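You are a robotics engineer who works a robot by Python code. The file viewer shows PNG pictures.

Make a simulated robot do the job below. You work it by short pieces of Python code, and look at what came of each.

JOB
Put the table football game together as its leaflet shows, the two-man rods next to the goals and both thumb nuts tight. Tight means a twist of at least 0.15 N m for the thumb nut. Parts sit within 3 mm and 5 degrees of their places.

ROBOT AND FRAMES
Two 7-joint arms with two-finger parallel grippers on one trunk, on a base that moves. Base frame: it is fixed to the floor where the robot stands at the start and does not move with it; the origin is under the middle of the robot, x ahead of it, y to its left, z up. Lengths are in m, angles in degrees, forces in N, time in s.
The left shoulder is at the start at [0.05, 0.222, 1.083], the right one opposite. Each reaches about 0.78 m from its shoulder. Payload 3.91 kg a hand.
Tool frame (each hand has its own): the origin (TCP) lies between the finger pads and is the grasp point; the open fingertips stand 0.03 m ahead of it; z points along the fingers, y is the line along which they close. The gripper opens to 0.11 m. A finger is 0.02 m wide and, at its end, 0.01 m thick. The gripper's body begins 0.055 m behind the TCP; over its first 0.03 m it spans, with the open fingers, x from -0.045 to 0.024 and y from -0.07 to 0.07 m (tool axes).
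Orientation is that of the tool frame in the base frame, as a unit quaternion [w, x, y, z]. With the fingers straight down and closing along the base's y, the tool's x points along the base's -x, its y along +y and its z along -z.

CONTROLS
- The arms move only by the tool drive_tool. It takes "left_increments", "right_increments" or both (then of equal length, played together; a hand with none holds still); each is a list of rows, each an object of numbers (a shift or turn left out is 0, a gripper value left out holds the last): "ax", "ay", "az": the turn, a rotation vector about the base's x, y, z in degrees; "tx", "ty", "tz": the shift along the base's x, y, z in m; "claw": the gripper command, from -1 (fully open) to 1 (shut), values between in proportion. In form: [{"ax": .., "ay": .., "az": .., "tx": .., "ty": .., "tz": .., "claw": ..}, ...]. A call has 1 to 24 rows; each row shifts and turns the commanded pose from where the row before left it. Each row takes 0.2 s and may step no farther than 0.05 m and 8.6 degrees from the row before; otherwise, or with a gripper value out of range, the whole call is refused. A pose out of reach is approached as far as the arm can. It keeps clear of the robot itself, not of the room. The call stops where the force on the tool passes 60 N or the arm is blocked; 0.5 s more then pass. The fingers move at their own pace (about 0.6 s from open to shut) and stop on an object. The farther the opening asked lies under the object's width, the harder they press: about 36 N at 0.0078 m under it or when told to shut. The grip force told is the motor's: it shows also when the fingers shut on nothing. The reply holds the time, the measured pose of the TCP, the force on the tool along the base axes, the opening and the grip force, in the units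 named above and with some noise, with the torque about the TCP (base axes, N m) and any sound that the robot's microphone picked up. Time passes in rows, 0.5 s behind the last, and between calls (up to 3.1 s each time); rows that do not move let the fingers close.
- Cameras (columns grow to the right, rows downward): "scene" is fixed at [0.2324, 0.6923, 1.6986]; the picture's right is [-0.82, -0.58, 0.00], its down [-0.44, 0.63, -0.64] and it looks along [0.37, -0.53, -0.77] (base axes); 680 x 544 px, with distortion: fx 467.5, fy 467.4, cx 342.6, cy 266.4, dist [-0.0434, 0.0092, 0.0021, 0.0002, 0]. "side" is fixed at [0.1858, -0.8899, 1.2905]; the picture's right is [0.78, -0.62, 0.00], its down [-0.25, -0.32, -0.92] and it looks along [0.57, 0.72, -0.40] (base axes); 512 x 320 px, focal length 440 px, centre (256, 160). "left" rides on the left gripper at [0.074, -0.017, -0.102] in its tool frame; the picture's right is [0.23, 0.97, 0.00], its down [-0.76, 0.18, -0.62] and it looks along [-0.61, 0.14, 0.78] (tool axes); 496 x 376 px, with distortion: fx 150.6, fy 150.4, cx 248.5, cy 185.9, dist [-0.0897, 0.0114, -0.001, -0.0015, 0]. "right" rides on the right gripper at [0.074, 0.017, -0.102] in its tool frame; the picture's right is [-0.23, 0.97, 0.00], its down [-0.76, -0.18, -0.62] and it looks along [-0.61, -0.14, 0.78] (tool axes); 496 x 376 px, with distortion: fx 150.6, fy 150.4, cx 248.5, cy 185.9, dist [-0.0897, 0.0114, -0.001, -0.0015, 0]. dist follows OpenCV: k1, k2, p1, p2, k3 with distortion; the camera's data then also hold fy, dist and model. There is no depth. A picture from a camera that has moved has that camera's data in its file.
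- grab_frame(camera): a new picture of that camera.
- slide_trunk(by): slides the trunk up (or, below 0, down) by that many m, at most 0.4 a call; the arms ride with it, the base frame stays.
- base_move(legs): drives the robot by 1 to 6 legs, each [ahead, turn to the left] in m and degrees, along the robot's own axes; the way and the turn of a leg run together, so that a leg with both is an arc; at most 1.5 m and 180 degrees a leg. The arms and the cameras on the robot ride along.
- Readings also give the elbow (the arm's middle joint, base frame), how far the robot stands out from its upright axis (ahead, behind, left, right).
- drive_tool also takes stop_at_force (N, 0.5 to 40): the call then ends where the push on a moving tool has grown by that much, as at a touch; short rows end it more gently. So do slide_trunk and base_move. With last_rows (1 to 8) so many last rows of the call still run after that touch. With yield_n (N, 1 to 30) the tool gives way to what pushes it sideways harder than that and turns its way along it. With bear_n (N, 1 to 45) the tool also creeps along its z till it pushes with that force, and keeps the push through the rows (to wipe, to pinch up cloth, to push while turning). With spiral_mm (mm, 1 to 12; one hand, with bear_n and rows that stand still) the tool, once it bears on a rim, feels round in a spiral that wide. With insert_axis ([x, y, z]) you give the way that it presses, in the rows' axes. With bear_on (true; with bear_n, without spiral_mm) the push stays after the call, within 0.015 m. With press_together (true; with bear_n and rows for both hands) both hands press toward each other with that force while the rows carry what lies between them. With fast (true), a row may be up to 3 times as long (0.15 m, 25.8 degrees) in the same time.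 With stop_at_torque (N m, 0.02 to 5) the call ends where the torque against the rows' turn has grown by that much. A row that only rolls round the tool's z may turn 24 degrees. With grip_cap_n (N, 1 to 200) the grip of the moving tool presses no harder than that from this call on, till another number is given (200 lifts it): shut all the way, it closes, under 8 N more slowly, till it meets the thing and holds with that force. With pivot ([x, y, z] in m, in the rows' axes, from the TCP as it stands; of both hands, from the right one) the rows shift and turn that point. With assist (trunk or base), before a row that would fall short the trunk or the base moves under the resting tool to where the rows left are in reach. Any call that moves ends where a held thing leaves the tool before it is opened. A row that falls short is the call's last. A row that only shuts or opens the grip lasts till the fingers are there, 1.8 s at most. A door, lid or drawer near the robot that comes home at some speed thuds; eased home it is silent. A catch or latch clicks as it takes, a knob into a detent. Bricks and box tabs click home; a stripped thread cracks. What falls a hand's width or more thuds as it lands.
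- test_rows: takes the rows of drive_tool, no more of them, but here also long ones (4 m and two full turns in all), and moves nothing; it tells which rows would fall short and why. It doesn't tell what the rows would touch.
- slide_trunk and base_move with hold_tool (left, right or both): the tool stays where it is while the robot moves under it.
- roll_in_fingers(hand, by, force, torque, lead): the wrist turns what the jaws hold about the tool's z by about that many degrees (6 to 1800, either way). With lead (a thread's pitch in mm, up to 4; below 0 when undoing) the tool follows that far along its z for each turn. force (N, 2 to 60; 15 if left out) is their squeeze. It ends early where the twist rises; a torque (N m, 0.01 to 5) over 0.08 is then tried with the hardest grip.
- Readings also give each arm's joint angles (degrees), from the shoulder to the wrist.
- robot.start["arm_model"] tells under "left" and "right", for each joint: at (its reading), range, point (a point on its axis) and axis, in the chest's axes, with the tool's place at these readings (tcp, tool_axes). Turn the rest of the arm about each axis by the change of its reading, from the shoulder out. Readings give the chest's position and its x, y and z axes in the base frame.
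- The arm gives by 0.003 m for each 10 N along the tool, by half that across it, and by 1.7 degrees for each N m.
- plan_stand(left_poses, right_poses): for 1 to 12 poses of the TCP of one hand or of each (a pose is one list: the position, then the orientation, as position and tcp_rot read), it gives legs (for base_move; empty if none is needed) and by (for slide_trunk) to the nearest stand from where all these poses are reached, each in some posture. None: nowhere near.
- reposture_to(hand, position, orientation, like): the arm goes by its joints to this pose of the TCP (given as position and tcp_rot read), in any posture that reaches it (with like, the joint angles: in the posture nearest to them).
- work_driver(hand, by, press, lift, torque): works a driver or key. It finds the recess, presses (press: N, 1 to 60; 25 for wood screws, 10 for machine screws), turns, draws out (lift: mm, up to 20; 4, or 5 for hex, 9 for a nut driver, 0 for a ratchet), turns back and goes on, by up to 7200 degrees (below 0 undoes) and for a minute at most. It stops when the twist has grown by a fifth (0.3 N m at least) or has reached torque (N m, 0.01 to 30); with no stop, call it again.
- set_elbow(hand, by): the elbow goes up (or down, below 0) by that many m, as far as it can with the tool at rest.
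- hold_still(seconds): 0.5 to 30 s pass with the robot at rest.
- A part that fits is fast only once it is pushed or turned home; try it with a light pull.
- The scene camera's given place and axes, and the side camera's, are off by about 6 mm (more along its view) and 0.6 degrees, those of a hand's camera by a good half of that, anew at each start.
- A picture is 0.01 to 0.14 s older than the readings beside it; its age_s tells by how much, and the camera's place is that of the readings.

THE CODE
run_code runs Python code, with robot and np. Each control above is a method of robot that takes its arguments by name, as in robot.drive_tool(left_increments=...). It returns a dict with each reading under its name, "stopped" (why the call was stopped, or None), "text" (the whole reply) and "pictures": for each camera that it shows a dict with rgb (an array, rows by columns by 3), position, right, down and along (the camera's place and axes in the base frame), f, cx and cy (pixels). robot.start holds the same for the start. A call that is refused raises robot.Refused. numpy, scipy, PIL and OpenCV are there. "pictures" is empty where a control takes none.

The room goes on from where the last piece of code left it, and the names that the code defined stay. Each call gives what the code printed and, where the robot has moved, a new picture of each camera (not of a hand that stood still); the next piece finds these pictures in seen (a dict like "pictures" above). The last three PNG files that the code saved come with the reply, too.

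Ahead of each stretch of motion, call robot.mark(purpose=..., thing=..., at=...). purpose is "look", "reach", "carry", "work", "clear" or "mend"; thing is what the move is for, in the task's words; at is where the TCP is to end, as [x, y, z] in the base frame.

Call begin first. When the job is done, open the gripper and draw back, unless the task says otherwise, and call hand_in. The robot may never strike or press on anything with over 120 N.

Request:
begin()

```text
The code runs in /workdir/runs/start0.
t: 0.0
left_position: [0.3399, 0.2169, 1.0637]
left_tcp_rot: [0.001, 0.0, 1.0, 0.001]
left_contact_force: [-0.2, -0.4, 0.2]
left_moment: [-0.03, -0.01, 0.05]
left_gripper_width: 0.1098
left_gripper_force: 0.0
left_joint angles: [-22.0, 134.1, 43.7, 117.6, 131.7, -82.4, 50.0]
left_elbow: [0.1451, 0.4254, 1.2764]
right_position: [0.3833, -0.1291, 1.1099]
right_tcp_rot: [0.0, 0.002, 1.0, 0.001]
right_contact_force: [-0.5, 0.1, 0.1]
right_moment: [0.01, 0.02, 0.0]
right_gripper_width: 0.1103
right_gripper_force: 0.0
right_joint angles: [119.0, 35.5, -84.7, 99.8, -61.9, 106.6, -110.2]
right_elbow: [0.2699, -0.3778, 1.2054]
trunk travel left (down, up): [-0.325, 0.157]
robot x, y, heading: [-0.003, 0.0015, -0.1]
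stands out: [0.428, 0.293, 0.499, 0.441]
chest position: [0.0009, -0.0012, 1.0832]
chest axes: [[1.0, 0.0, 0.0], [0.0, 1.0, 0.0], [0.0, 0.0, 1.0]]
at 0 s; pictures: scene, right, left, side
```

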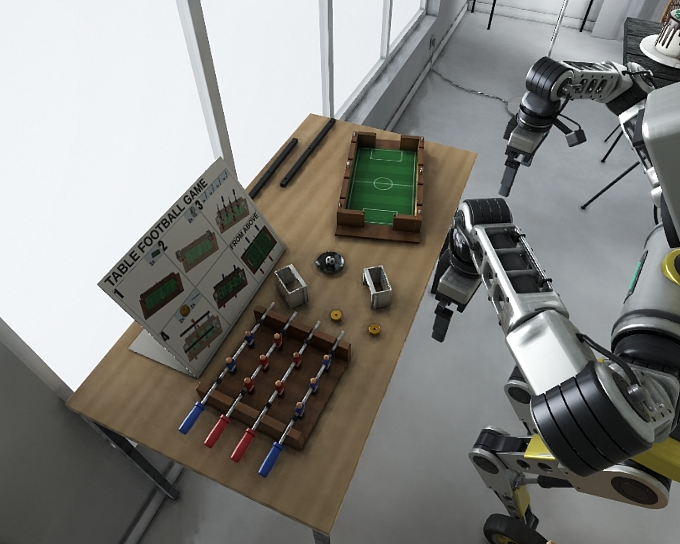

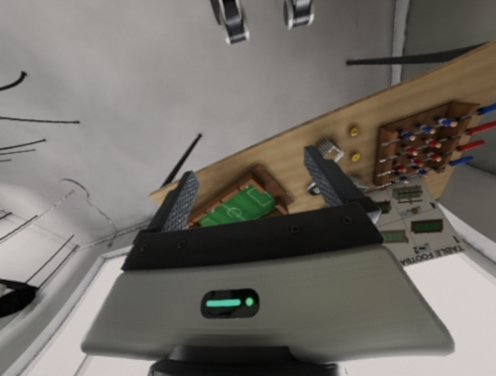

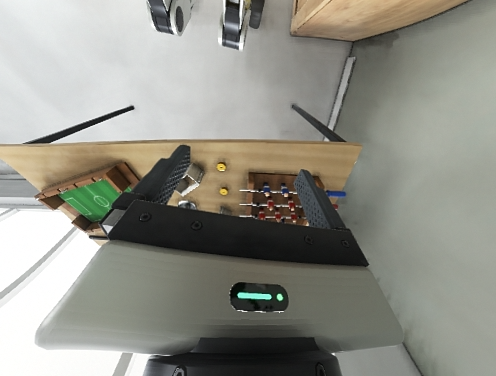

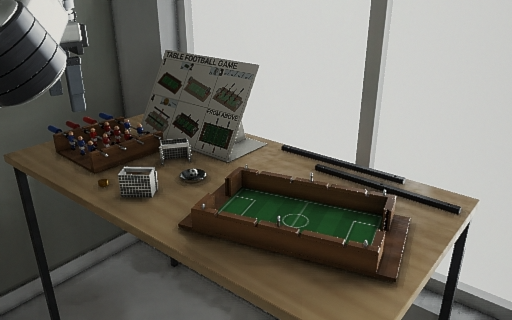

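```python
import numpy as np, cv2, os
from PIL import Image
print(robot.start.keys())
P=robot.start['pictures']
for k,v in P.items():
    print(k,{a:(b if a!='rgb' else b.shape) for a,b in v.items()})
print(robot.start['arm_model'])
def crop(img,x0,y0,x1,y1,s,name):
    c=img[y0:y1,x0:x1]
    c=cv2.resize(c,None,fx=s,fy=s,interpolation=cv2.INTER_CUBIC)
    Image.fromarray(c).save(name)
crop(P['scene']['rgb'],90,150,300,390,5,'a.png')
crop(P['side']['rgb'],130,40,280,170,7,'b.png')
crop(P['scene']['rgb'],170,240,410,490,4,'c.png')
print(os.getcwd())
```

```text
dict_keys(['stopped', 'text', 't', 'left_position', 'left_tcp_rot', 'left_contact_force', 'left_moment', 'left_gripper_width', 'left_gripper_force', 'left_joint angles', 'left_elbow', 'right_position', 'right_tcp_rot', 'right_contact_force', 'right_moment', 'right_gripper_width', 'right_gripper_force', 'right_joint angles', 'right_elbow', 'trunk travel left (down, up)', 'robot x, y, heading', 'stands out', 'chest position', 'chest axes', 'pictures', 'arm_model'])
scene {'position': array([0.2324, 0.6923, 1.6986]), 'right': array([-0.8173, -0.5763,  0.    ]), 'down': array([-0.4416,  0.6263, -0.6425]), 'along': array([ 0.3702, -0.5251, -0.7663]), 'f': 467.5, 'cx': 342.6, 'cy': 266.4, 'fy': 467.4, 'dist': array([-0.0434,  0.0092,  0.0021,  0.0002,  0.    ]), 'model': 'radial', 'age_s': 0.096, 'rgb': (544, 680, 3)}
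right {'position': array([ 0.308 , -0.1105,  1.2125]), 'right': array([0.2302, 0.9731, 0.0017]), 'down': array([ 0.7606, -0.181 ,  0.6235]), 'along': array([ 0.6071, -0.1422, -0.7818]), 'f': 150.6, 'cx': 248.5, 'cy': 185.9, 'fy': 150.4, 'dist': array([-0.0897,  0.0114, -0.001 , -0.0015,  0.    ]), 'model': 'radial', 'age_s': 0.102, 'rgb': (376, 496, 3)}
left {'position': array([0.2684, 0.1982, 1.167 ]), 'right': array([-0.2266,  0.974 , -0.0018]), 'down': array([0.7608, 0.1782, 0.6241]), 'along': array([ 0.6081,  0.1401, -0.7814]), 'f': 150.6, 'cx': 248.5, 'cy': 185.9, 'fy': 150.4, 'dist': array([-0.0897,  0.0114, -0.001 , -0.0015,  0.    ]), 'model': 'radial', 'age_s': 0.09, 'rgb': (376, 496, 3)}
side {'position': array([ 0.1858, -0.8899,  1.2905]), 'right': array([ 0.7842, -0.6205,  0.    ]), 'down': array([-0.2497, -0.3155, -0.9155]), 'along': array([ 0.5681,  0.7179, -0.4023]), 'f': 439.6, 'cx': 256.0, 'cy': 160.0, 'age_s': 0.103, 'rgb': (320, 512, 3)}
{'left': {'at': [-21.97, 134.11, 43.69, 117.63, 131.73, -82.42, 49.96], 'range': [[-66.0, 170.0], [-23.0, 147.0], [-147.0, 147.0], [2.0, 144.0], [-164.0, 164.0], [-115.0, 115.0], [-172.0, 172.0]], 'point': [[0.05, 0.1578, 0.0], [0.05, 0.2222, 0.0], [0.0733, 0.2863, 0.0576], [0.1446, 0.4263, 0.1959], [0.216, 0.3646, 0.1969], [0.3408, 0.216, 0.1712], [0.3408, 0.216, 0.1162]], 'axis': [[0.0, -1.0, 0.0], [0.9274, 0.0, -0.3742], [-0.2604, -0.718, -0.6455], [0.4463, 0.5033, -0.7399], [-0.6377, 0.759, 0.1316], [-0.7656, -0.6433, 0.0002], [0.0, 0.0003, 1.0]], 'slides': [False, False, False, False, False, False, False], 'tcp': [0.3408, 0.2159, -0.0188], 'tool_axes': [[-1.0, 0.0001, 0.0], [0.0001, 1.0, -0.0003], [0.0, -0.0003, -1.0]]}, 'right': {'at': [119.0, 35.46, -84.7, 99.8, -61.94, 106.64, -110.16], 'range': [[-66.0, 170.0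], [-23.0, 147.0], [-147.0, 147.0], [2.0, 144.0], [-164.0, 164.0], [-115.0, 115.0], [-172.0, 172.0]], 'point': [[0.05, -0.1578, 0.0], [0.05, -0.2222, 0.0], [0.1136, -0.274, 0.0353], [0.2712, -0.3787, 0.1247], [0.3175, -0.3046, 0.1603], [0.3826, -0.1287, 0.2167], [0.3826, -0.1286, 0.1617]], 'axis': [[0.0, -1.0, 0.0], [0.4847, 0.0, -0.8747], [0.7125, -0.5801, 0.3948], [-0.5295, -0.0752, 0.845], [0.3324, 0.898, 0.2882], [-0.9378, 0.3472, 0.0], [0.0007, 0.0018, -1.0]], 'slides': [False, False, False, False, False, False, False], 'tcp': [0.3827, -0.1284, 0.0267], 'tool_axes': [[-1.0, 0.0026, -0.0007], [0.0026, 1.0, 0.0018], [0.0007, 0.0018, -1.0]]}}
/workdir/runs/start0
at 0 s; pictures: a.png, b.png, c.png
```

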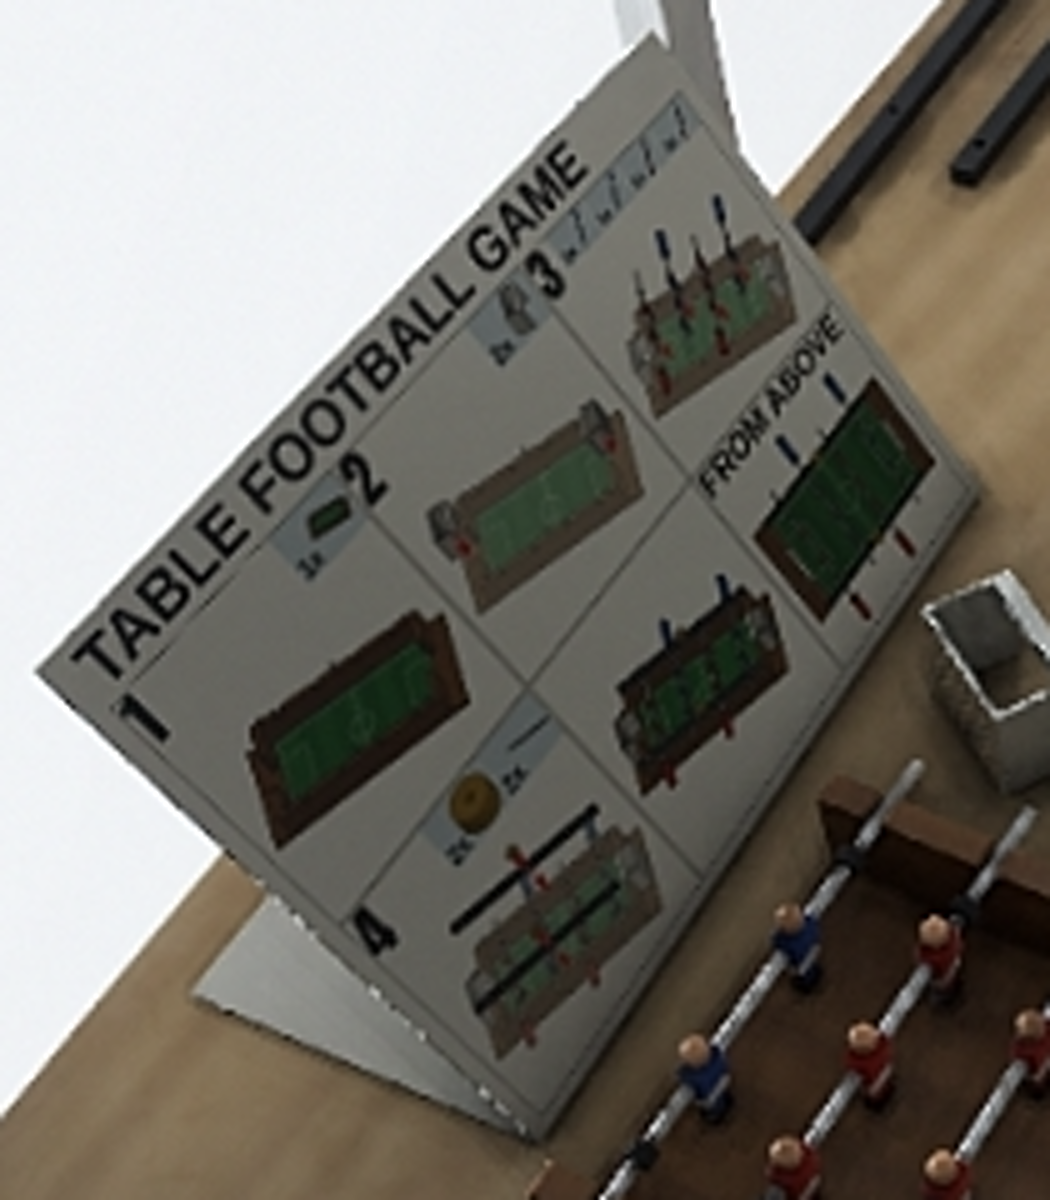

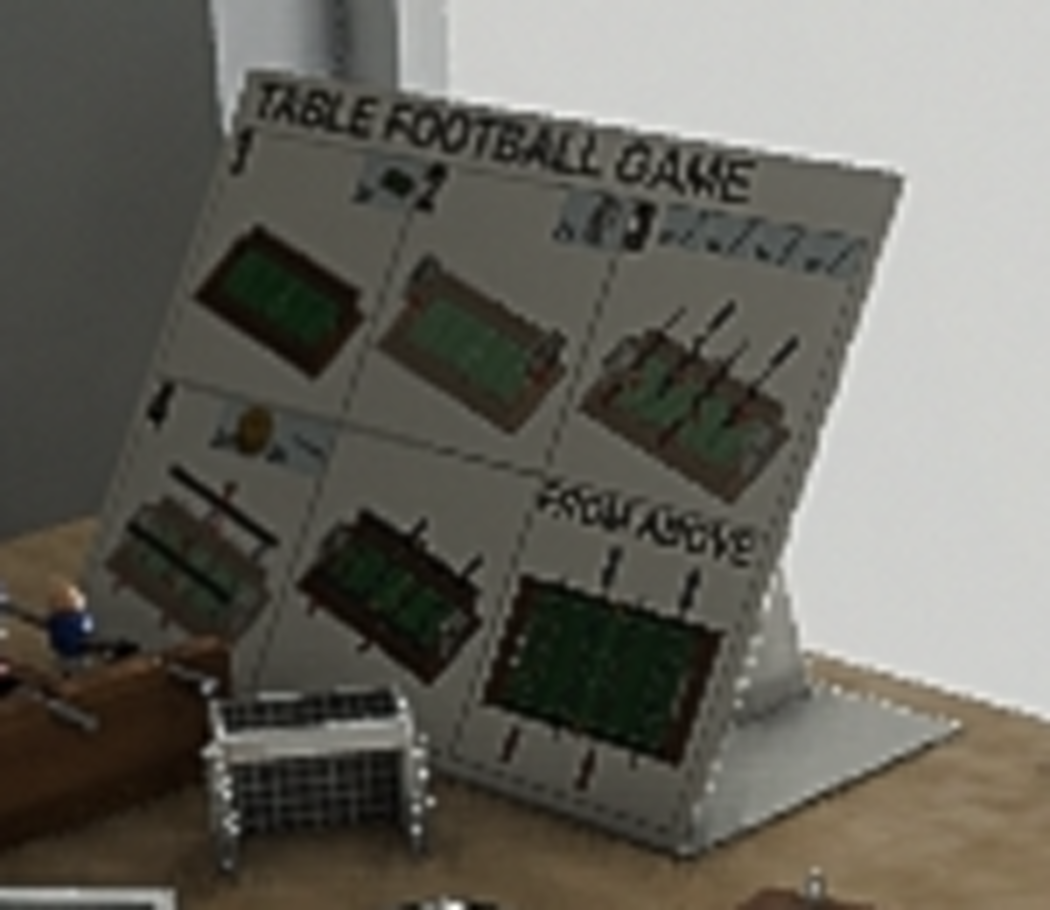

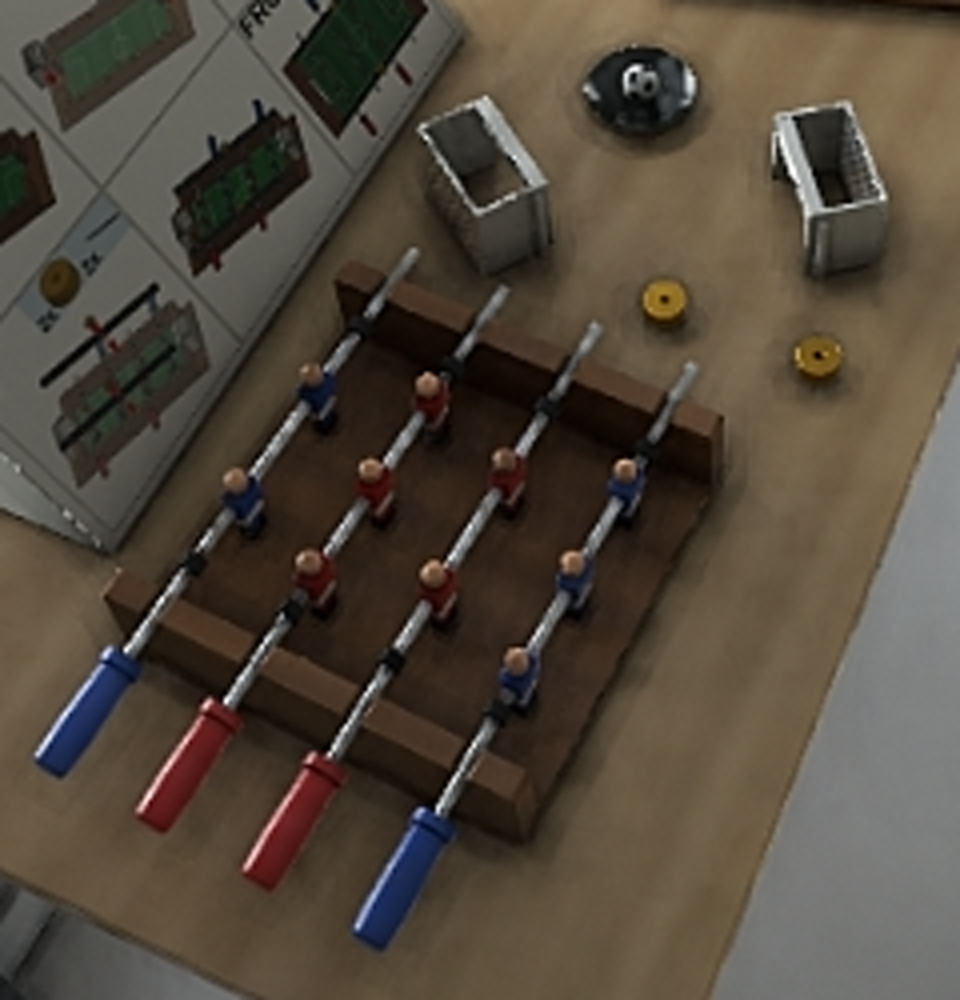

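```python
import time
def grab(cam):
    r=robot.grab_frame(camera=cam)
    return r['pictures'][cam]
def avg(cam,n=8):
    fs=[grab(cam) for i in range(n)]
    d=dict(fs[-1]); d['rgb']=np.mean([f['rgb'].astype(np.float32) for f in fs],0)
    return d,fs
t0=time.time()
r=robot.grab_frame(camera='scene'); print({k:v for k,v in r.items() if k!='pictures'})
S0,fs=avg('scene',12); print(np.std([f['rgb'].astype(float) for f in fs],0).mean(), time.time()-t0)
D0,fs=avg('side',12); print(np.std([f['rgb'].astype(float) for f in fs],0).mean())
def u8(a,g=1.0,gain=1.0): return np.clip(255*(np.clip(a*gain,0,255)/255.)**g,0,255).astype(np.uint8)
def crop(img,x0,y0,x1,y1,s,name,g=1.0,gain=1.0):
    c=img[y0:y1,x0:x1].astype(np.float32)
    c=cv2.resize(c,None,fx=s,fy=s,interpolation=cv2.INTER_LANCZOS4)
    Image.fromarray(u8(c,g,gain)).save(name)
src=np.float32([[97.3,283.5],[220.5,156.5],[286,249],[198,378]])
H=cv2.getPerspectiveTransform(src,np.float32([[0,0],[1400,0],[1400,1000],[0,1000]]))
w=cv2.warpPerspective(S0['rgb'],H,(1400,1000),flags=cv2.INTER_LANCZOS4)
Image.fromarray(u8(w,0.8,1.7)).save('a.png')
crop(S0['rgb'],320,120,440,255,9,'b.png',0.8,1.3)
crop(D0['rgb'],170,135,470,290,5,'c.png',0.8,1.5)
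```

```text
{'stopped': None, 'text': 'taken', 'taken': ''}
0.7386554250501032 10.17667818069458
0.7164471849859433
at 0 s; pictures: a.png, b.png, c.png
```

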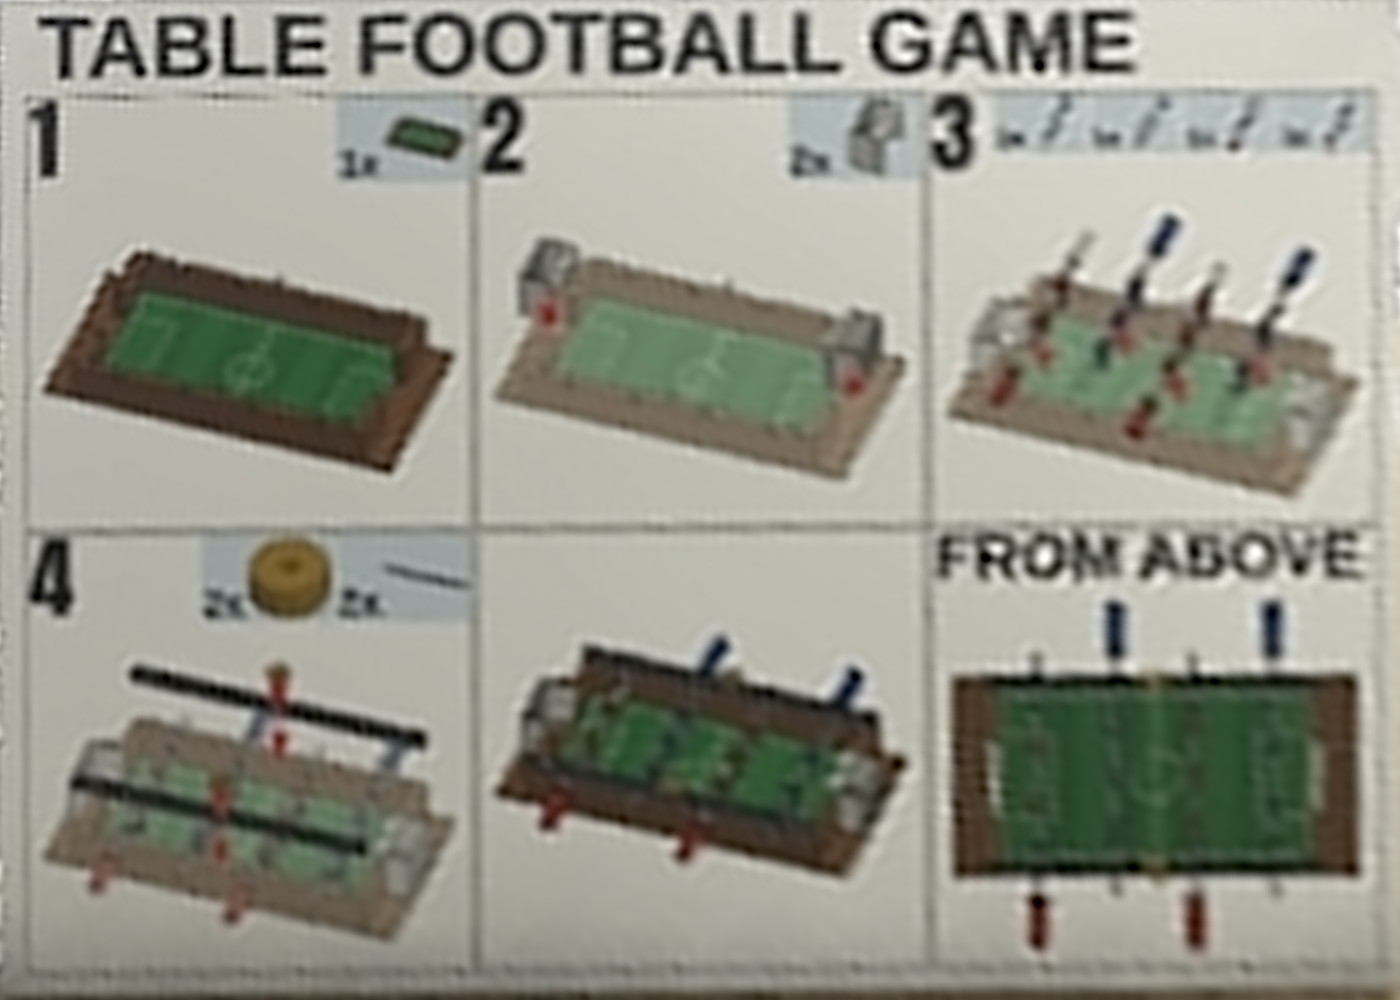

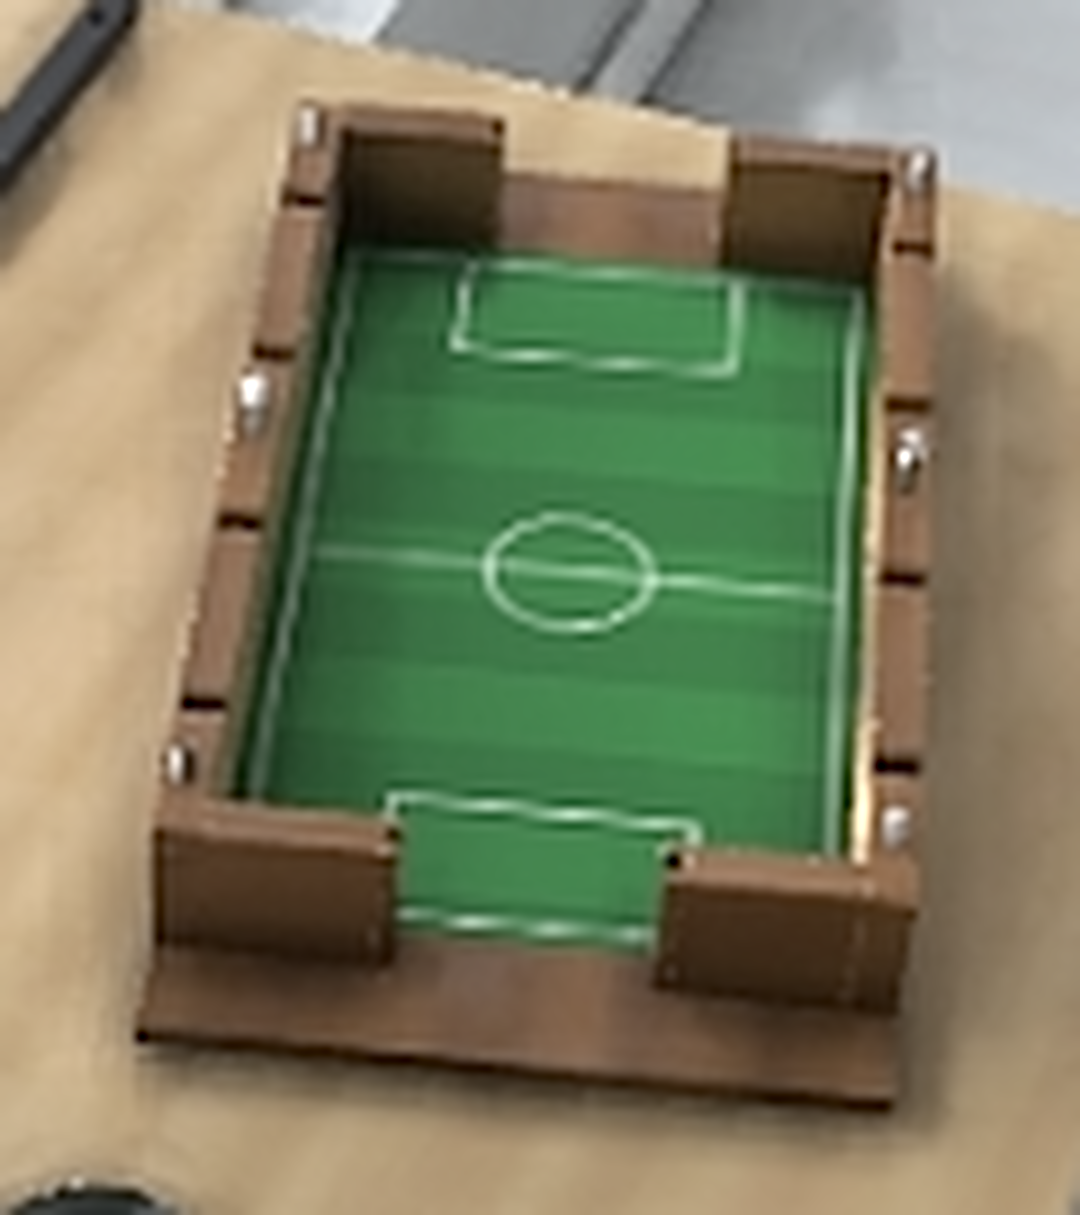

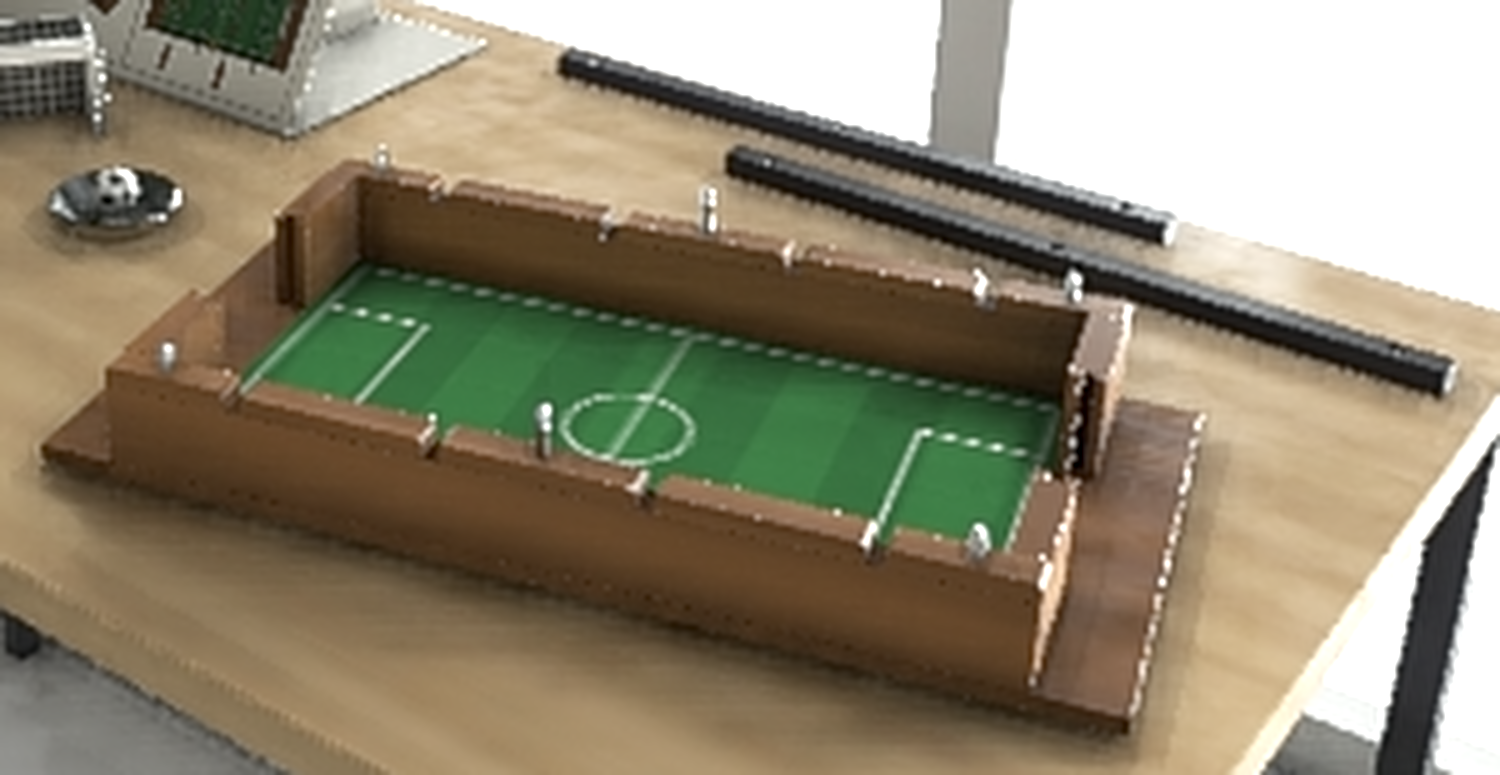

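```python
crop(D0['rgb'],40,105,220,205,8,'a.png',0.8,1.7)
crop(S0['rgb'],265,240,400,345,10,'b.png',0.8,1.4)
crop(S0['rgb'],235,105,350,210,10,'c.png',0.8,1.3)
```

```text
at 0 s; pictures: a.png, b.png, c.png
```

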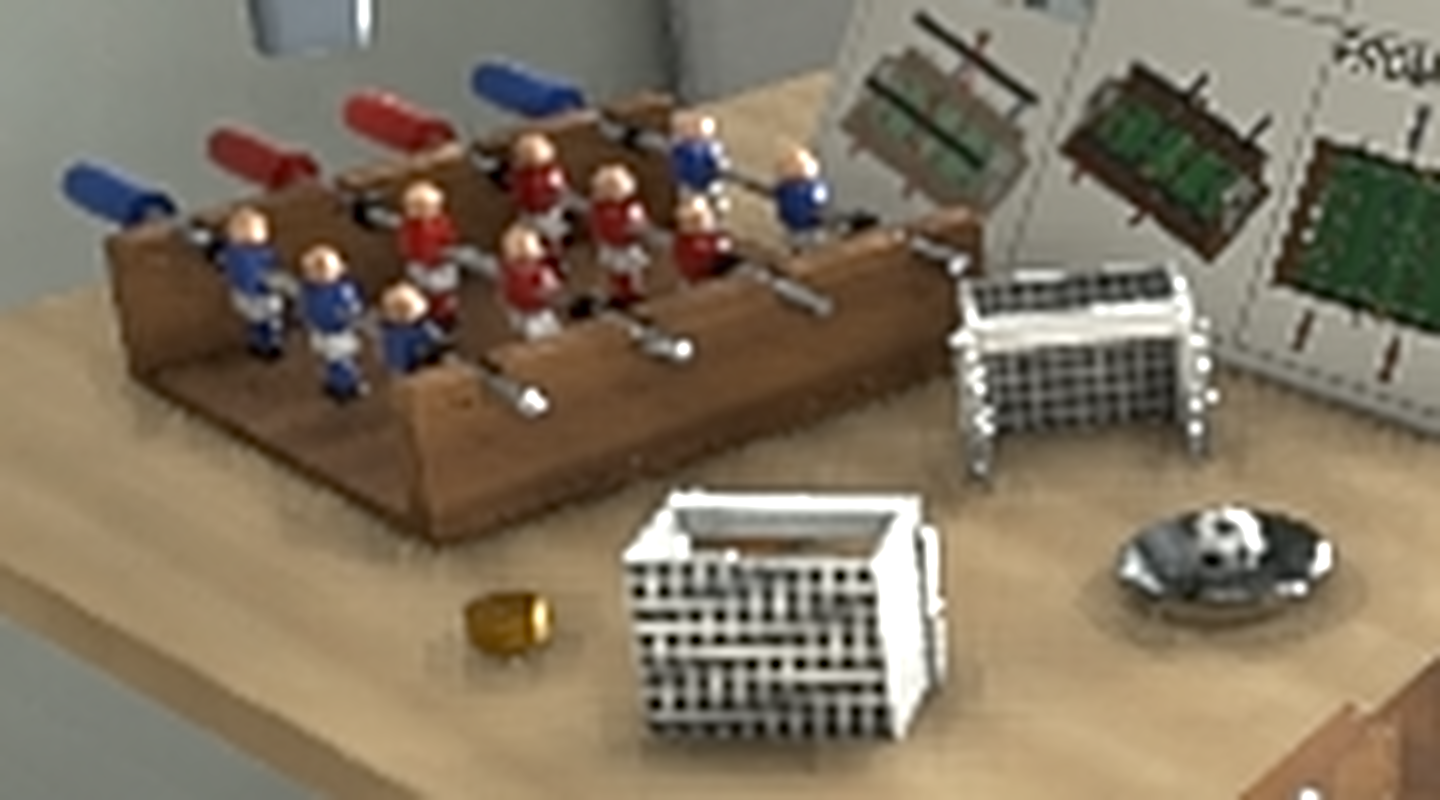

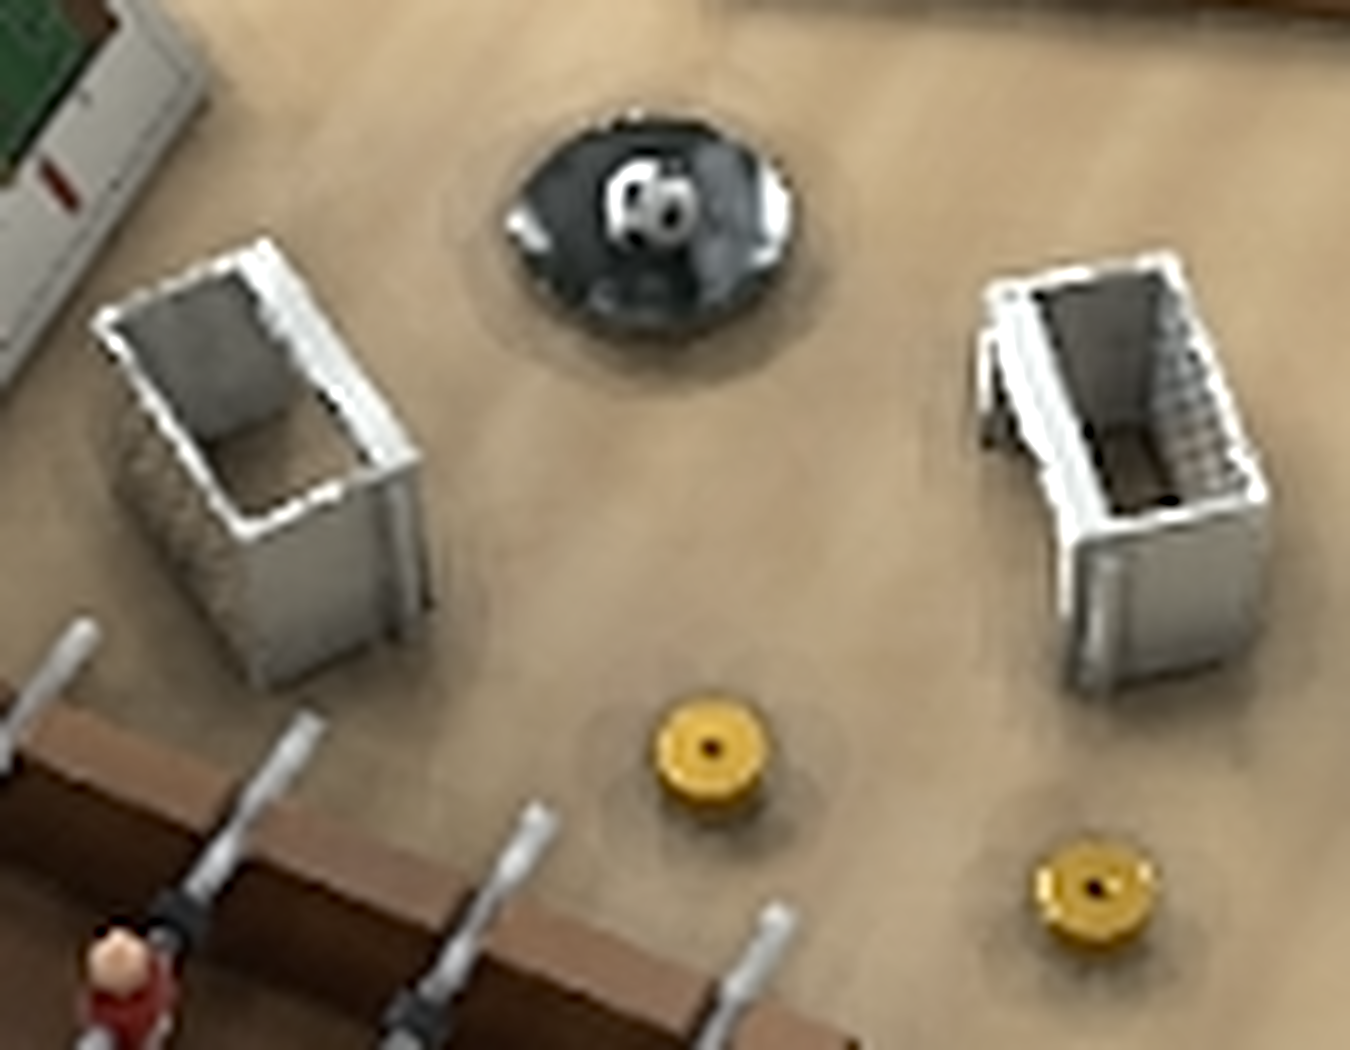

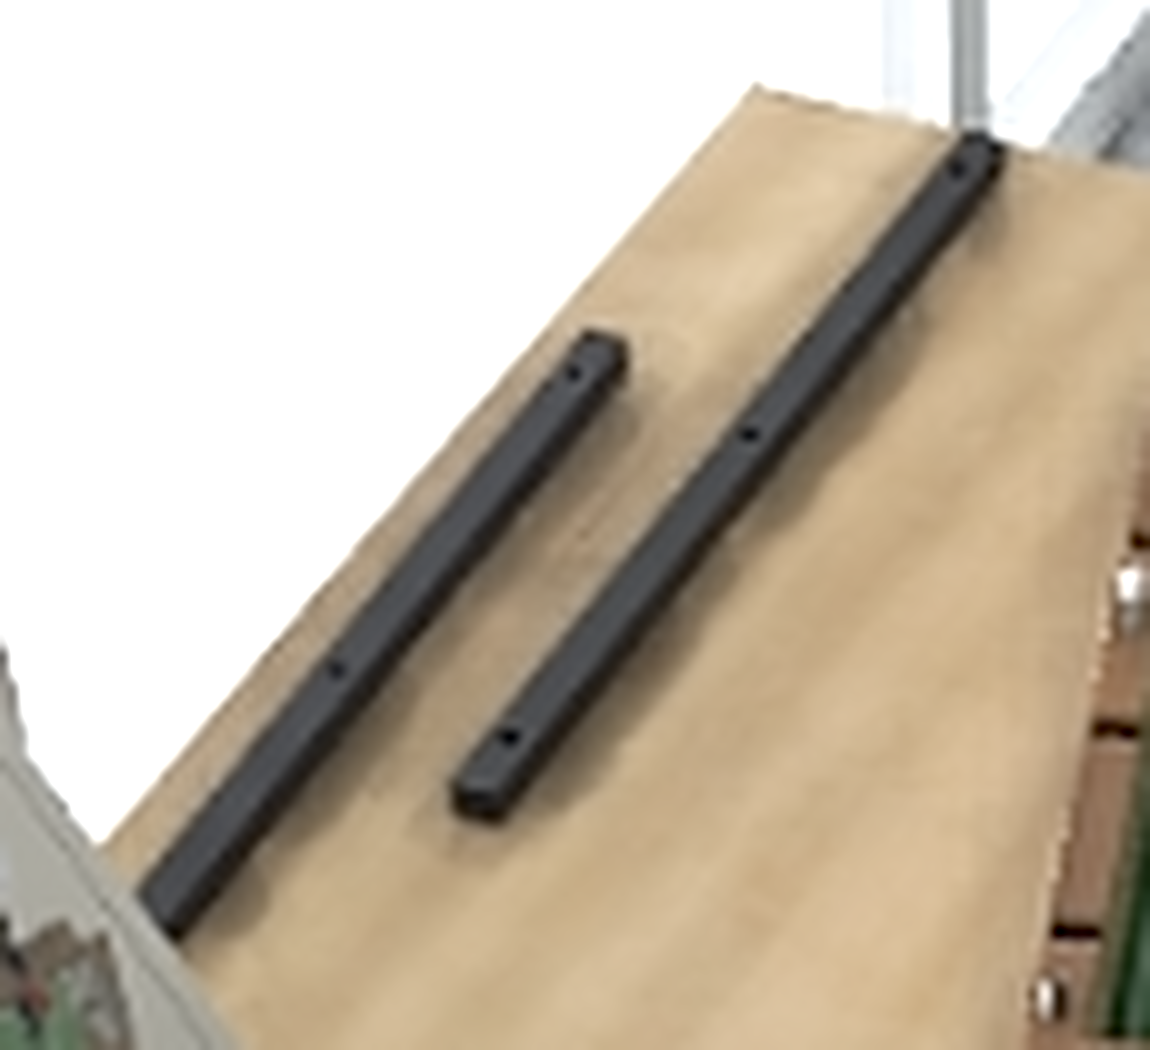

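```python
from scipy.spatial.transform import Rotation as Rot
from scipy.optimize import least_squares
np.set_printoptions(precision=4,suppress=True,linewidth=160)
def camR(c):
    R=np.array([c['right'],c['down'],c['along']],float)
    u,s,vt=np.linalg.svd(R); return u@vt
def KD(c):
    return np.array([[c['f'],0,c['cx']],[0,c.get('fy',c['f']),c['cy']],[0,0,1.]]), np.array(c.get('dist',np.zeros(5)),float)
def proj(c,X):
    X=np.atleast_2d(np.array(X,float)); q=(X-c['position'])@camR(c).T
    x=q[:,0]/q[:,2]; y=q[:,1]/q[:,2]; K,d=KD(c); r2=x*x+y*y
    rad=1+d[0]*r2+d[1]*r2**2+d[4]*r2**3
    xd=x*rad+2*d[2]*x*y+d[3]*(r2+2*x*x); yd=y*rad+d[2]*(r2+2*y*y)+2*d[3]*x*y
    return np.stack([K[0,0]*xd+K[0,2],K[1,1]*yd+K[1,2]],1)
def ray(c,uv):
    K,d=KD(c); uv=np.atleast_2d(np.array(uv,float))
    xd=(uv[:,0]-K[0,2])/K[0,0]; yd=(uv[:,1]-K[1,2])/K[1,1]; x=xd.copy(); y=yd.copy()
    for i in range(60):
        r2=x*x+y*y; rad=1+d[0]*r2+d[1]*r2**2+d[4]*r2**3
        x=(xd-2*d[2]*x*y-d[3]*(r2+2*x*x))/rad; y=(yd-d[2]*(r2+2*y*y)-2*d[3]*x*y)/rad
    v=np.stack([x,y,np.ones_like(x)],1)@camR(c); return v/np.linalg.norm(v,axis=1,keepdims=True)
def onz(c,uv,z):
    v=ray(c,uv); p=np.array(c['position']); return np.squeeze(p+v*((z-p[2])/v[:,2])[:,None])
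def tri(obs):
    A=np.zeros((3,3)); b=np.zeros(3)
    for c,uv in obs:
        v=ray(c,uv)[0]; M=np.eye(3)-np.outer(v,v); A+=M; b+=M@c['position']
    X=np.linalg.solve(A,b)
    return X,[np.round(proj(c,X)[0]-uv,2) for c,uv in obs]
def cp(x0,y0,s): return lambda X,Y: np.array([x0+(X+.5)/s-.5,y0+(Y+.5)/s-.5])
sb=cp(320,120,9); db=cp(170,135,5); sg=cp(265,240,10); dg=cp(40,105,8); sr=cp(235,105,10); sc=cp(170,240,4)
pairs={'centre':(sb(570,573),db(628,429)),
'pinFL':(sb(180,757),db(382,152)),'pinFR':(sb(308,115),db(1074,275)),'pinNL':(sb(895,818),db(167,347)),'pinNR':(sb(918,160),db(979,530)),
'studF':(sb(254,385),db(709,190)),'studN':(sb(912,440),db(544,407)),
'baseNL':(sb(893,1100),db(42,450)),
'wallNL':(sb(915,905),db(107,370)),'wallFL':(sb(155,828),db(347,162)),
'ball':(sg(652,205),dg(1230,540)),'nut1':(sg(1095,886),dg(508,604)),
'g1a':(sg(1175,256),dg(885,560)),'g1b':(sg(1265,497),dg(625,555)),'g1c':(sg(1075,540),dg(672,493)),'g1d':(sg(990,288),dg(920,497)),
'g2a':(sg(265,240),dg(1195,305)),'g2b':(sg(418,460),dg(968,325)),'g2c':(sg(245,538),dg(958,280)),'g2d':(sg(95,320),dg(1175,265)),
'tip4':(sc(692,367),dg(535,402)),'tip3':(sc(596,326),dg(682,348)),'tip2':(sc(503,290),dg(826,306)),'tip1':(sc(414,253),dg(962,265)),
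'h4':(sc(370,937),dg(72,183)),'h3':(sc(258,877),dg(218,145)),'h2':(sc(152,818),dg(355,108)),'h1':(sc(49,765),dg(482,78)),
'rail1mid':(sr(750,434),db(1057,246)),'rail1R':(sr(957,167),db(1402,349)),'rail1L':(sr(510,737),db(765,160)),'rail2R':(sr(574,372),db(1126,206)),
}
for k,(a,b) in pairs.items():
    X,e=tri([(S0,a),(D0,b)]); print(k,X,e)
for nm,uv in dict(a=(310,113),b=(477,153),c=(66,405),d=(329,533)).items(): print(nm,onz(S0,uv,0.75))
```

```text
centre [ 0.7729 -0.2851  0.7733] [array([-0.45, -0.8 ]), array([-0.88,  0.9 ])]
pinFL [ 0.7903 -0.0822  0.8313] [array([-0.5 , -0.89]), array([-0.77,  0.79])]
pinFR [ 0.9488 -0.3838  0.8329] [array([-0.39, -1.04]), array([-1. ,  1.2])]
pinNL [ 0.5994 -0.1838  0.8312] [array([-0.58, -0.78]), array([-0.97,  0.81])]
pinNR [ 0.7573 -0.4851  0.8327] [array([-0.38, -0.83]), array([-1.07,  1.16])]
studF [ 0.8687 -0.234   0.8427] [array([-0.52, -1.13]), array([-1.01,  1.16])]
studN [ 0.6784 -0.3339  0.8423] [array([-0.61, -1.05]), array([-1.29,  1.27])]
baseNL [ 0.5635 -0.1344  0.7711] [array([-0.36, -0.42]), array([-0.56,  0.42])]
wallNL [ 0.5806 -0.1658  0.8191] [array([-0.48, -0.61]), array([-0.78,  0.62])]
wallFL [ 0.7843 -0.0611  0.8205] [array([-0.39, -0.67]), array([-0.58,  0.58])]
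ball [0.7195 0.0622 0.779 ] [array([-0.64, -0.91]), array([-0.81,  0.7 ])]
nut1 [0.512  0.1712 0.7775] [array([-0.46, -0.48]), array([-0.53,  0.3 ])]
g1a [0.582  0.0322 0.8236] [array([-0.86, -1.05]), array([-1.12,  0.81])]
g1b [0.5228 0.0846 0.8247] [array([-0.36, -0.39]), array([-0.44,  0.28])]
g1c [0.5528 0.1204 0.8241] [array([-0.4 , -0.46]), array([-0.48,  0.32])]
g1d [0.6122 0.0676 0.8241] [array([-0.6 , -0.77]), array([-0.76,  0.57])]
g2a [0.7658 0.1576 0.8244] [array([-0.47, -0.71]), array([-0.54,  0.49])]
g2b [0.6924 0.1902 0.8249] [array([-0.45, -0.62]), array([-0.5 ,  0.41])]
g2c [0.7104 0.232  0.8255] [array([-0.32, -0.45]), array([-0.34,  0.28])]
g2d [0.7832 0.2009 0.8233] [array([-0.3 , -0.46]), array([-0.33,  0.31])]
tip4 [0.5527 0.2398 0.8158] [array([-0.49, -0.55]), array([-0.52,  0.32])]
tip3 [0.6109 0.2501 0.818 ] [array([-0.34, -0.42]), array([-0.36,  0.25])]
tip2 [0.6701 0.2601 0.8162] [array([-0.42, -0.56]), array([-0.44,  0.33])]
tip1 [0.7293 0.2691 0.8154] [array([-0.48, -0.68]), array([-0.5 ,  0.41])]
h4 [0.4935 0.5712 0.8184] [array([0.69, 0.75]), array([ 0.55, -0.25])]
h3 [0.5532 0.5812 0.8189] [array([0.5 , 0.57]), array([ 0.39, -0.21])]
h2 [0.6124 0.5904 0.8203] [array([0.31, 0.38]), array([ 0.24, -0.14])]
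h1 [0.671  0.6012 0.8193] [array([0.34, 0.43]), array([ 0.25, -0.17])]
rail1mid [ 1.0638 -0.2957  0.7766] [array([-0.38, -0.95]), array([-0.82,  0.99])]
rail1R [ 1.1019 -0.4632  0.7762] [array([-0.37, -1.11]), array([-1.1 ,  1.32])]
rail1L [ 1.0255 -0.1277  0.7775] [array([-0.19, -0.42]), array([-0.32,  0.39])]
rail2R [ 1.1326 -0.2889  0.7766] [array([-0.3 , -0.81]), array([-0.66,  0.82])]
a [ 1.2145 -0.492   0.75  ]
b [ 0.6087 -0.6238  0.75  ]
c [0.9535 0.7022 0.75  ]
d [0.3492 0.5693 0.75  ]
at 0 s; pictures: none, as the robot has not moved
```

```python
L0,_=avg('left',4); R0,_=avg('right',4)
crop(S0['rgb'],420,180,680,544,3,'a.png',0.8,1.2)
crop(L0['rgb'],100,0,400,260,4,'b.png',0.8,1.2)
crop(R0['rgb'],130,0,496,260,4,'c.png',0.8,1.2)
```

```text
at 0 s; pictures: a.png, b.png, c.png
```

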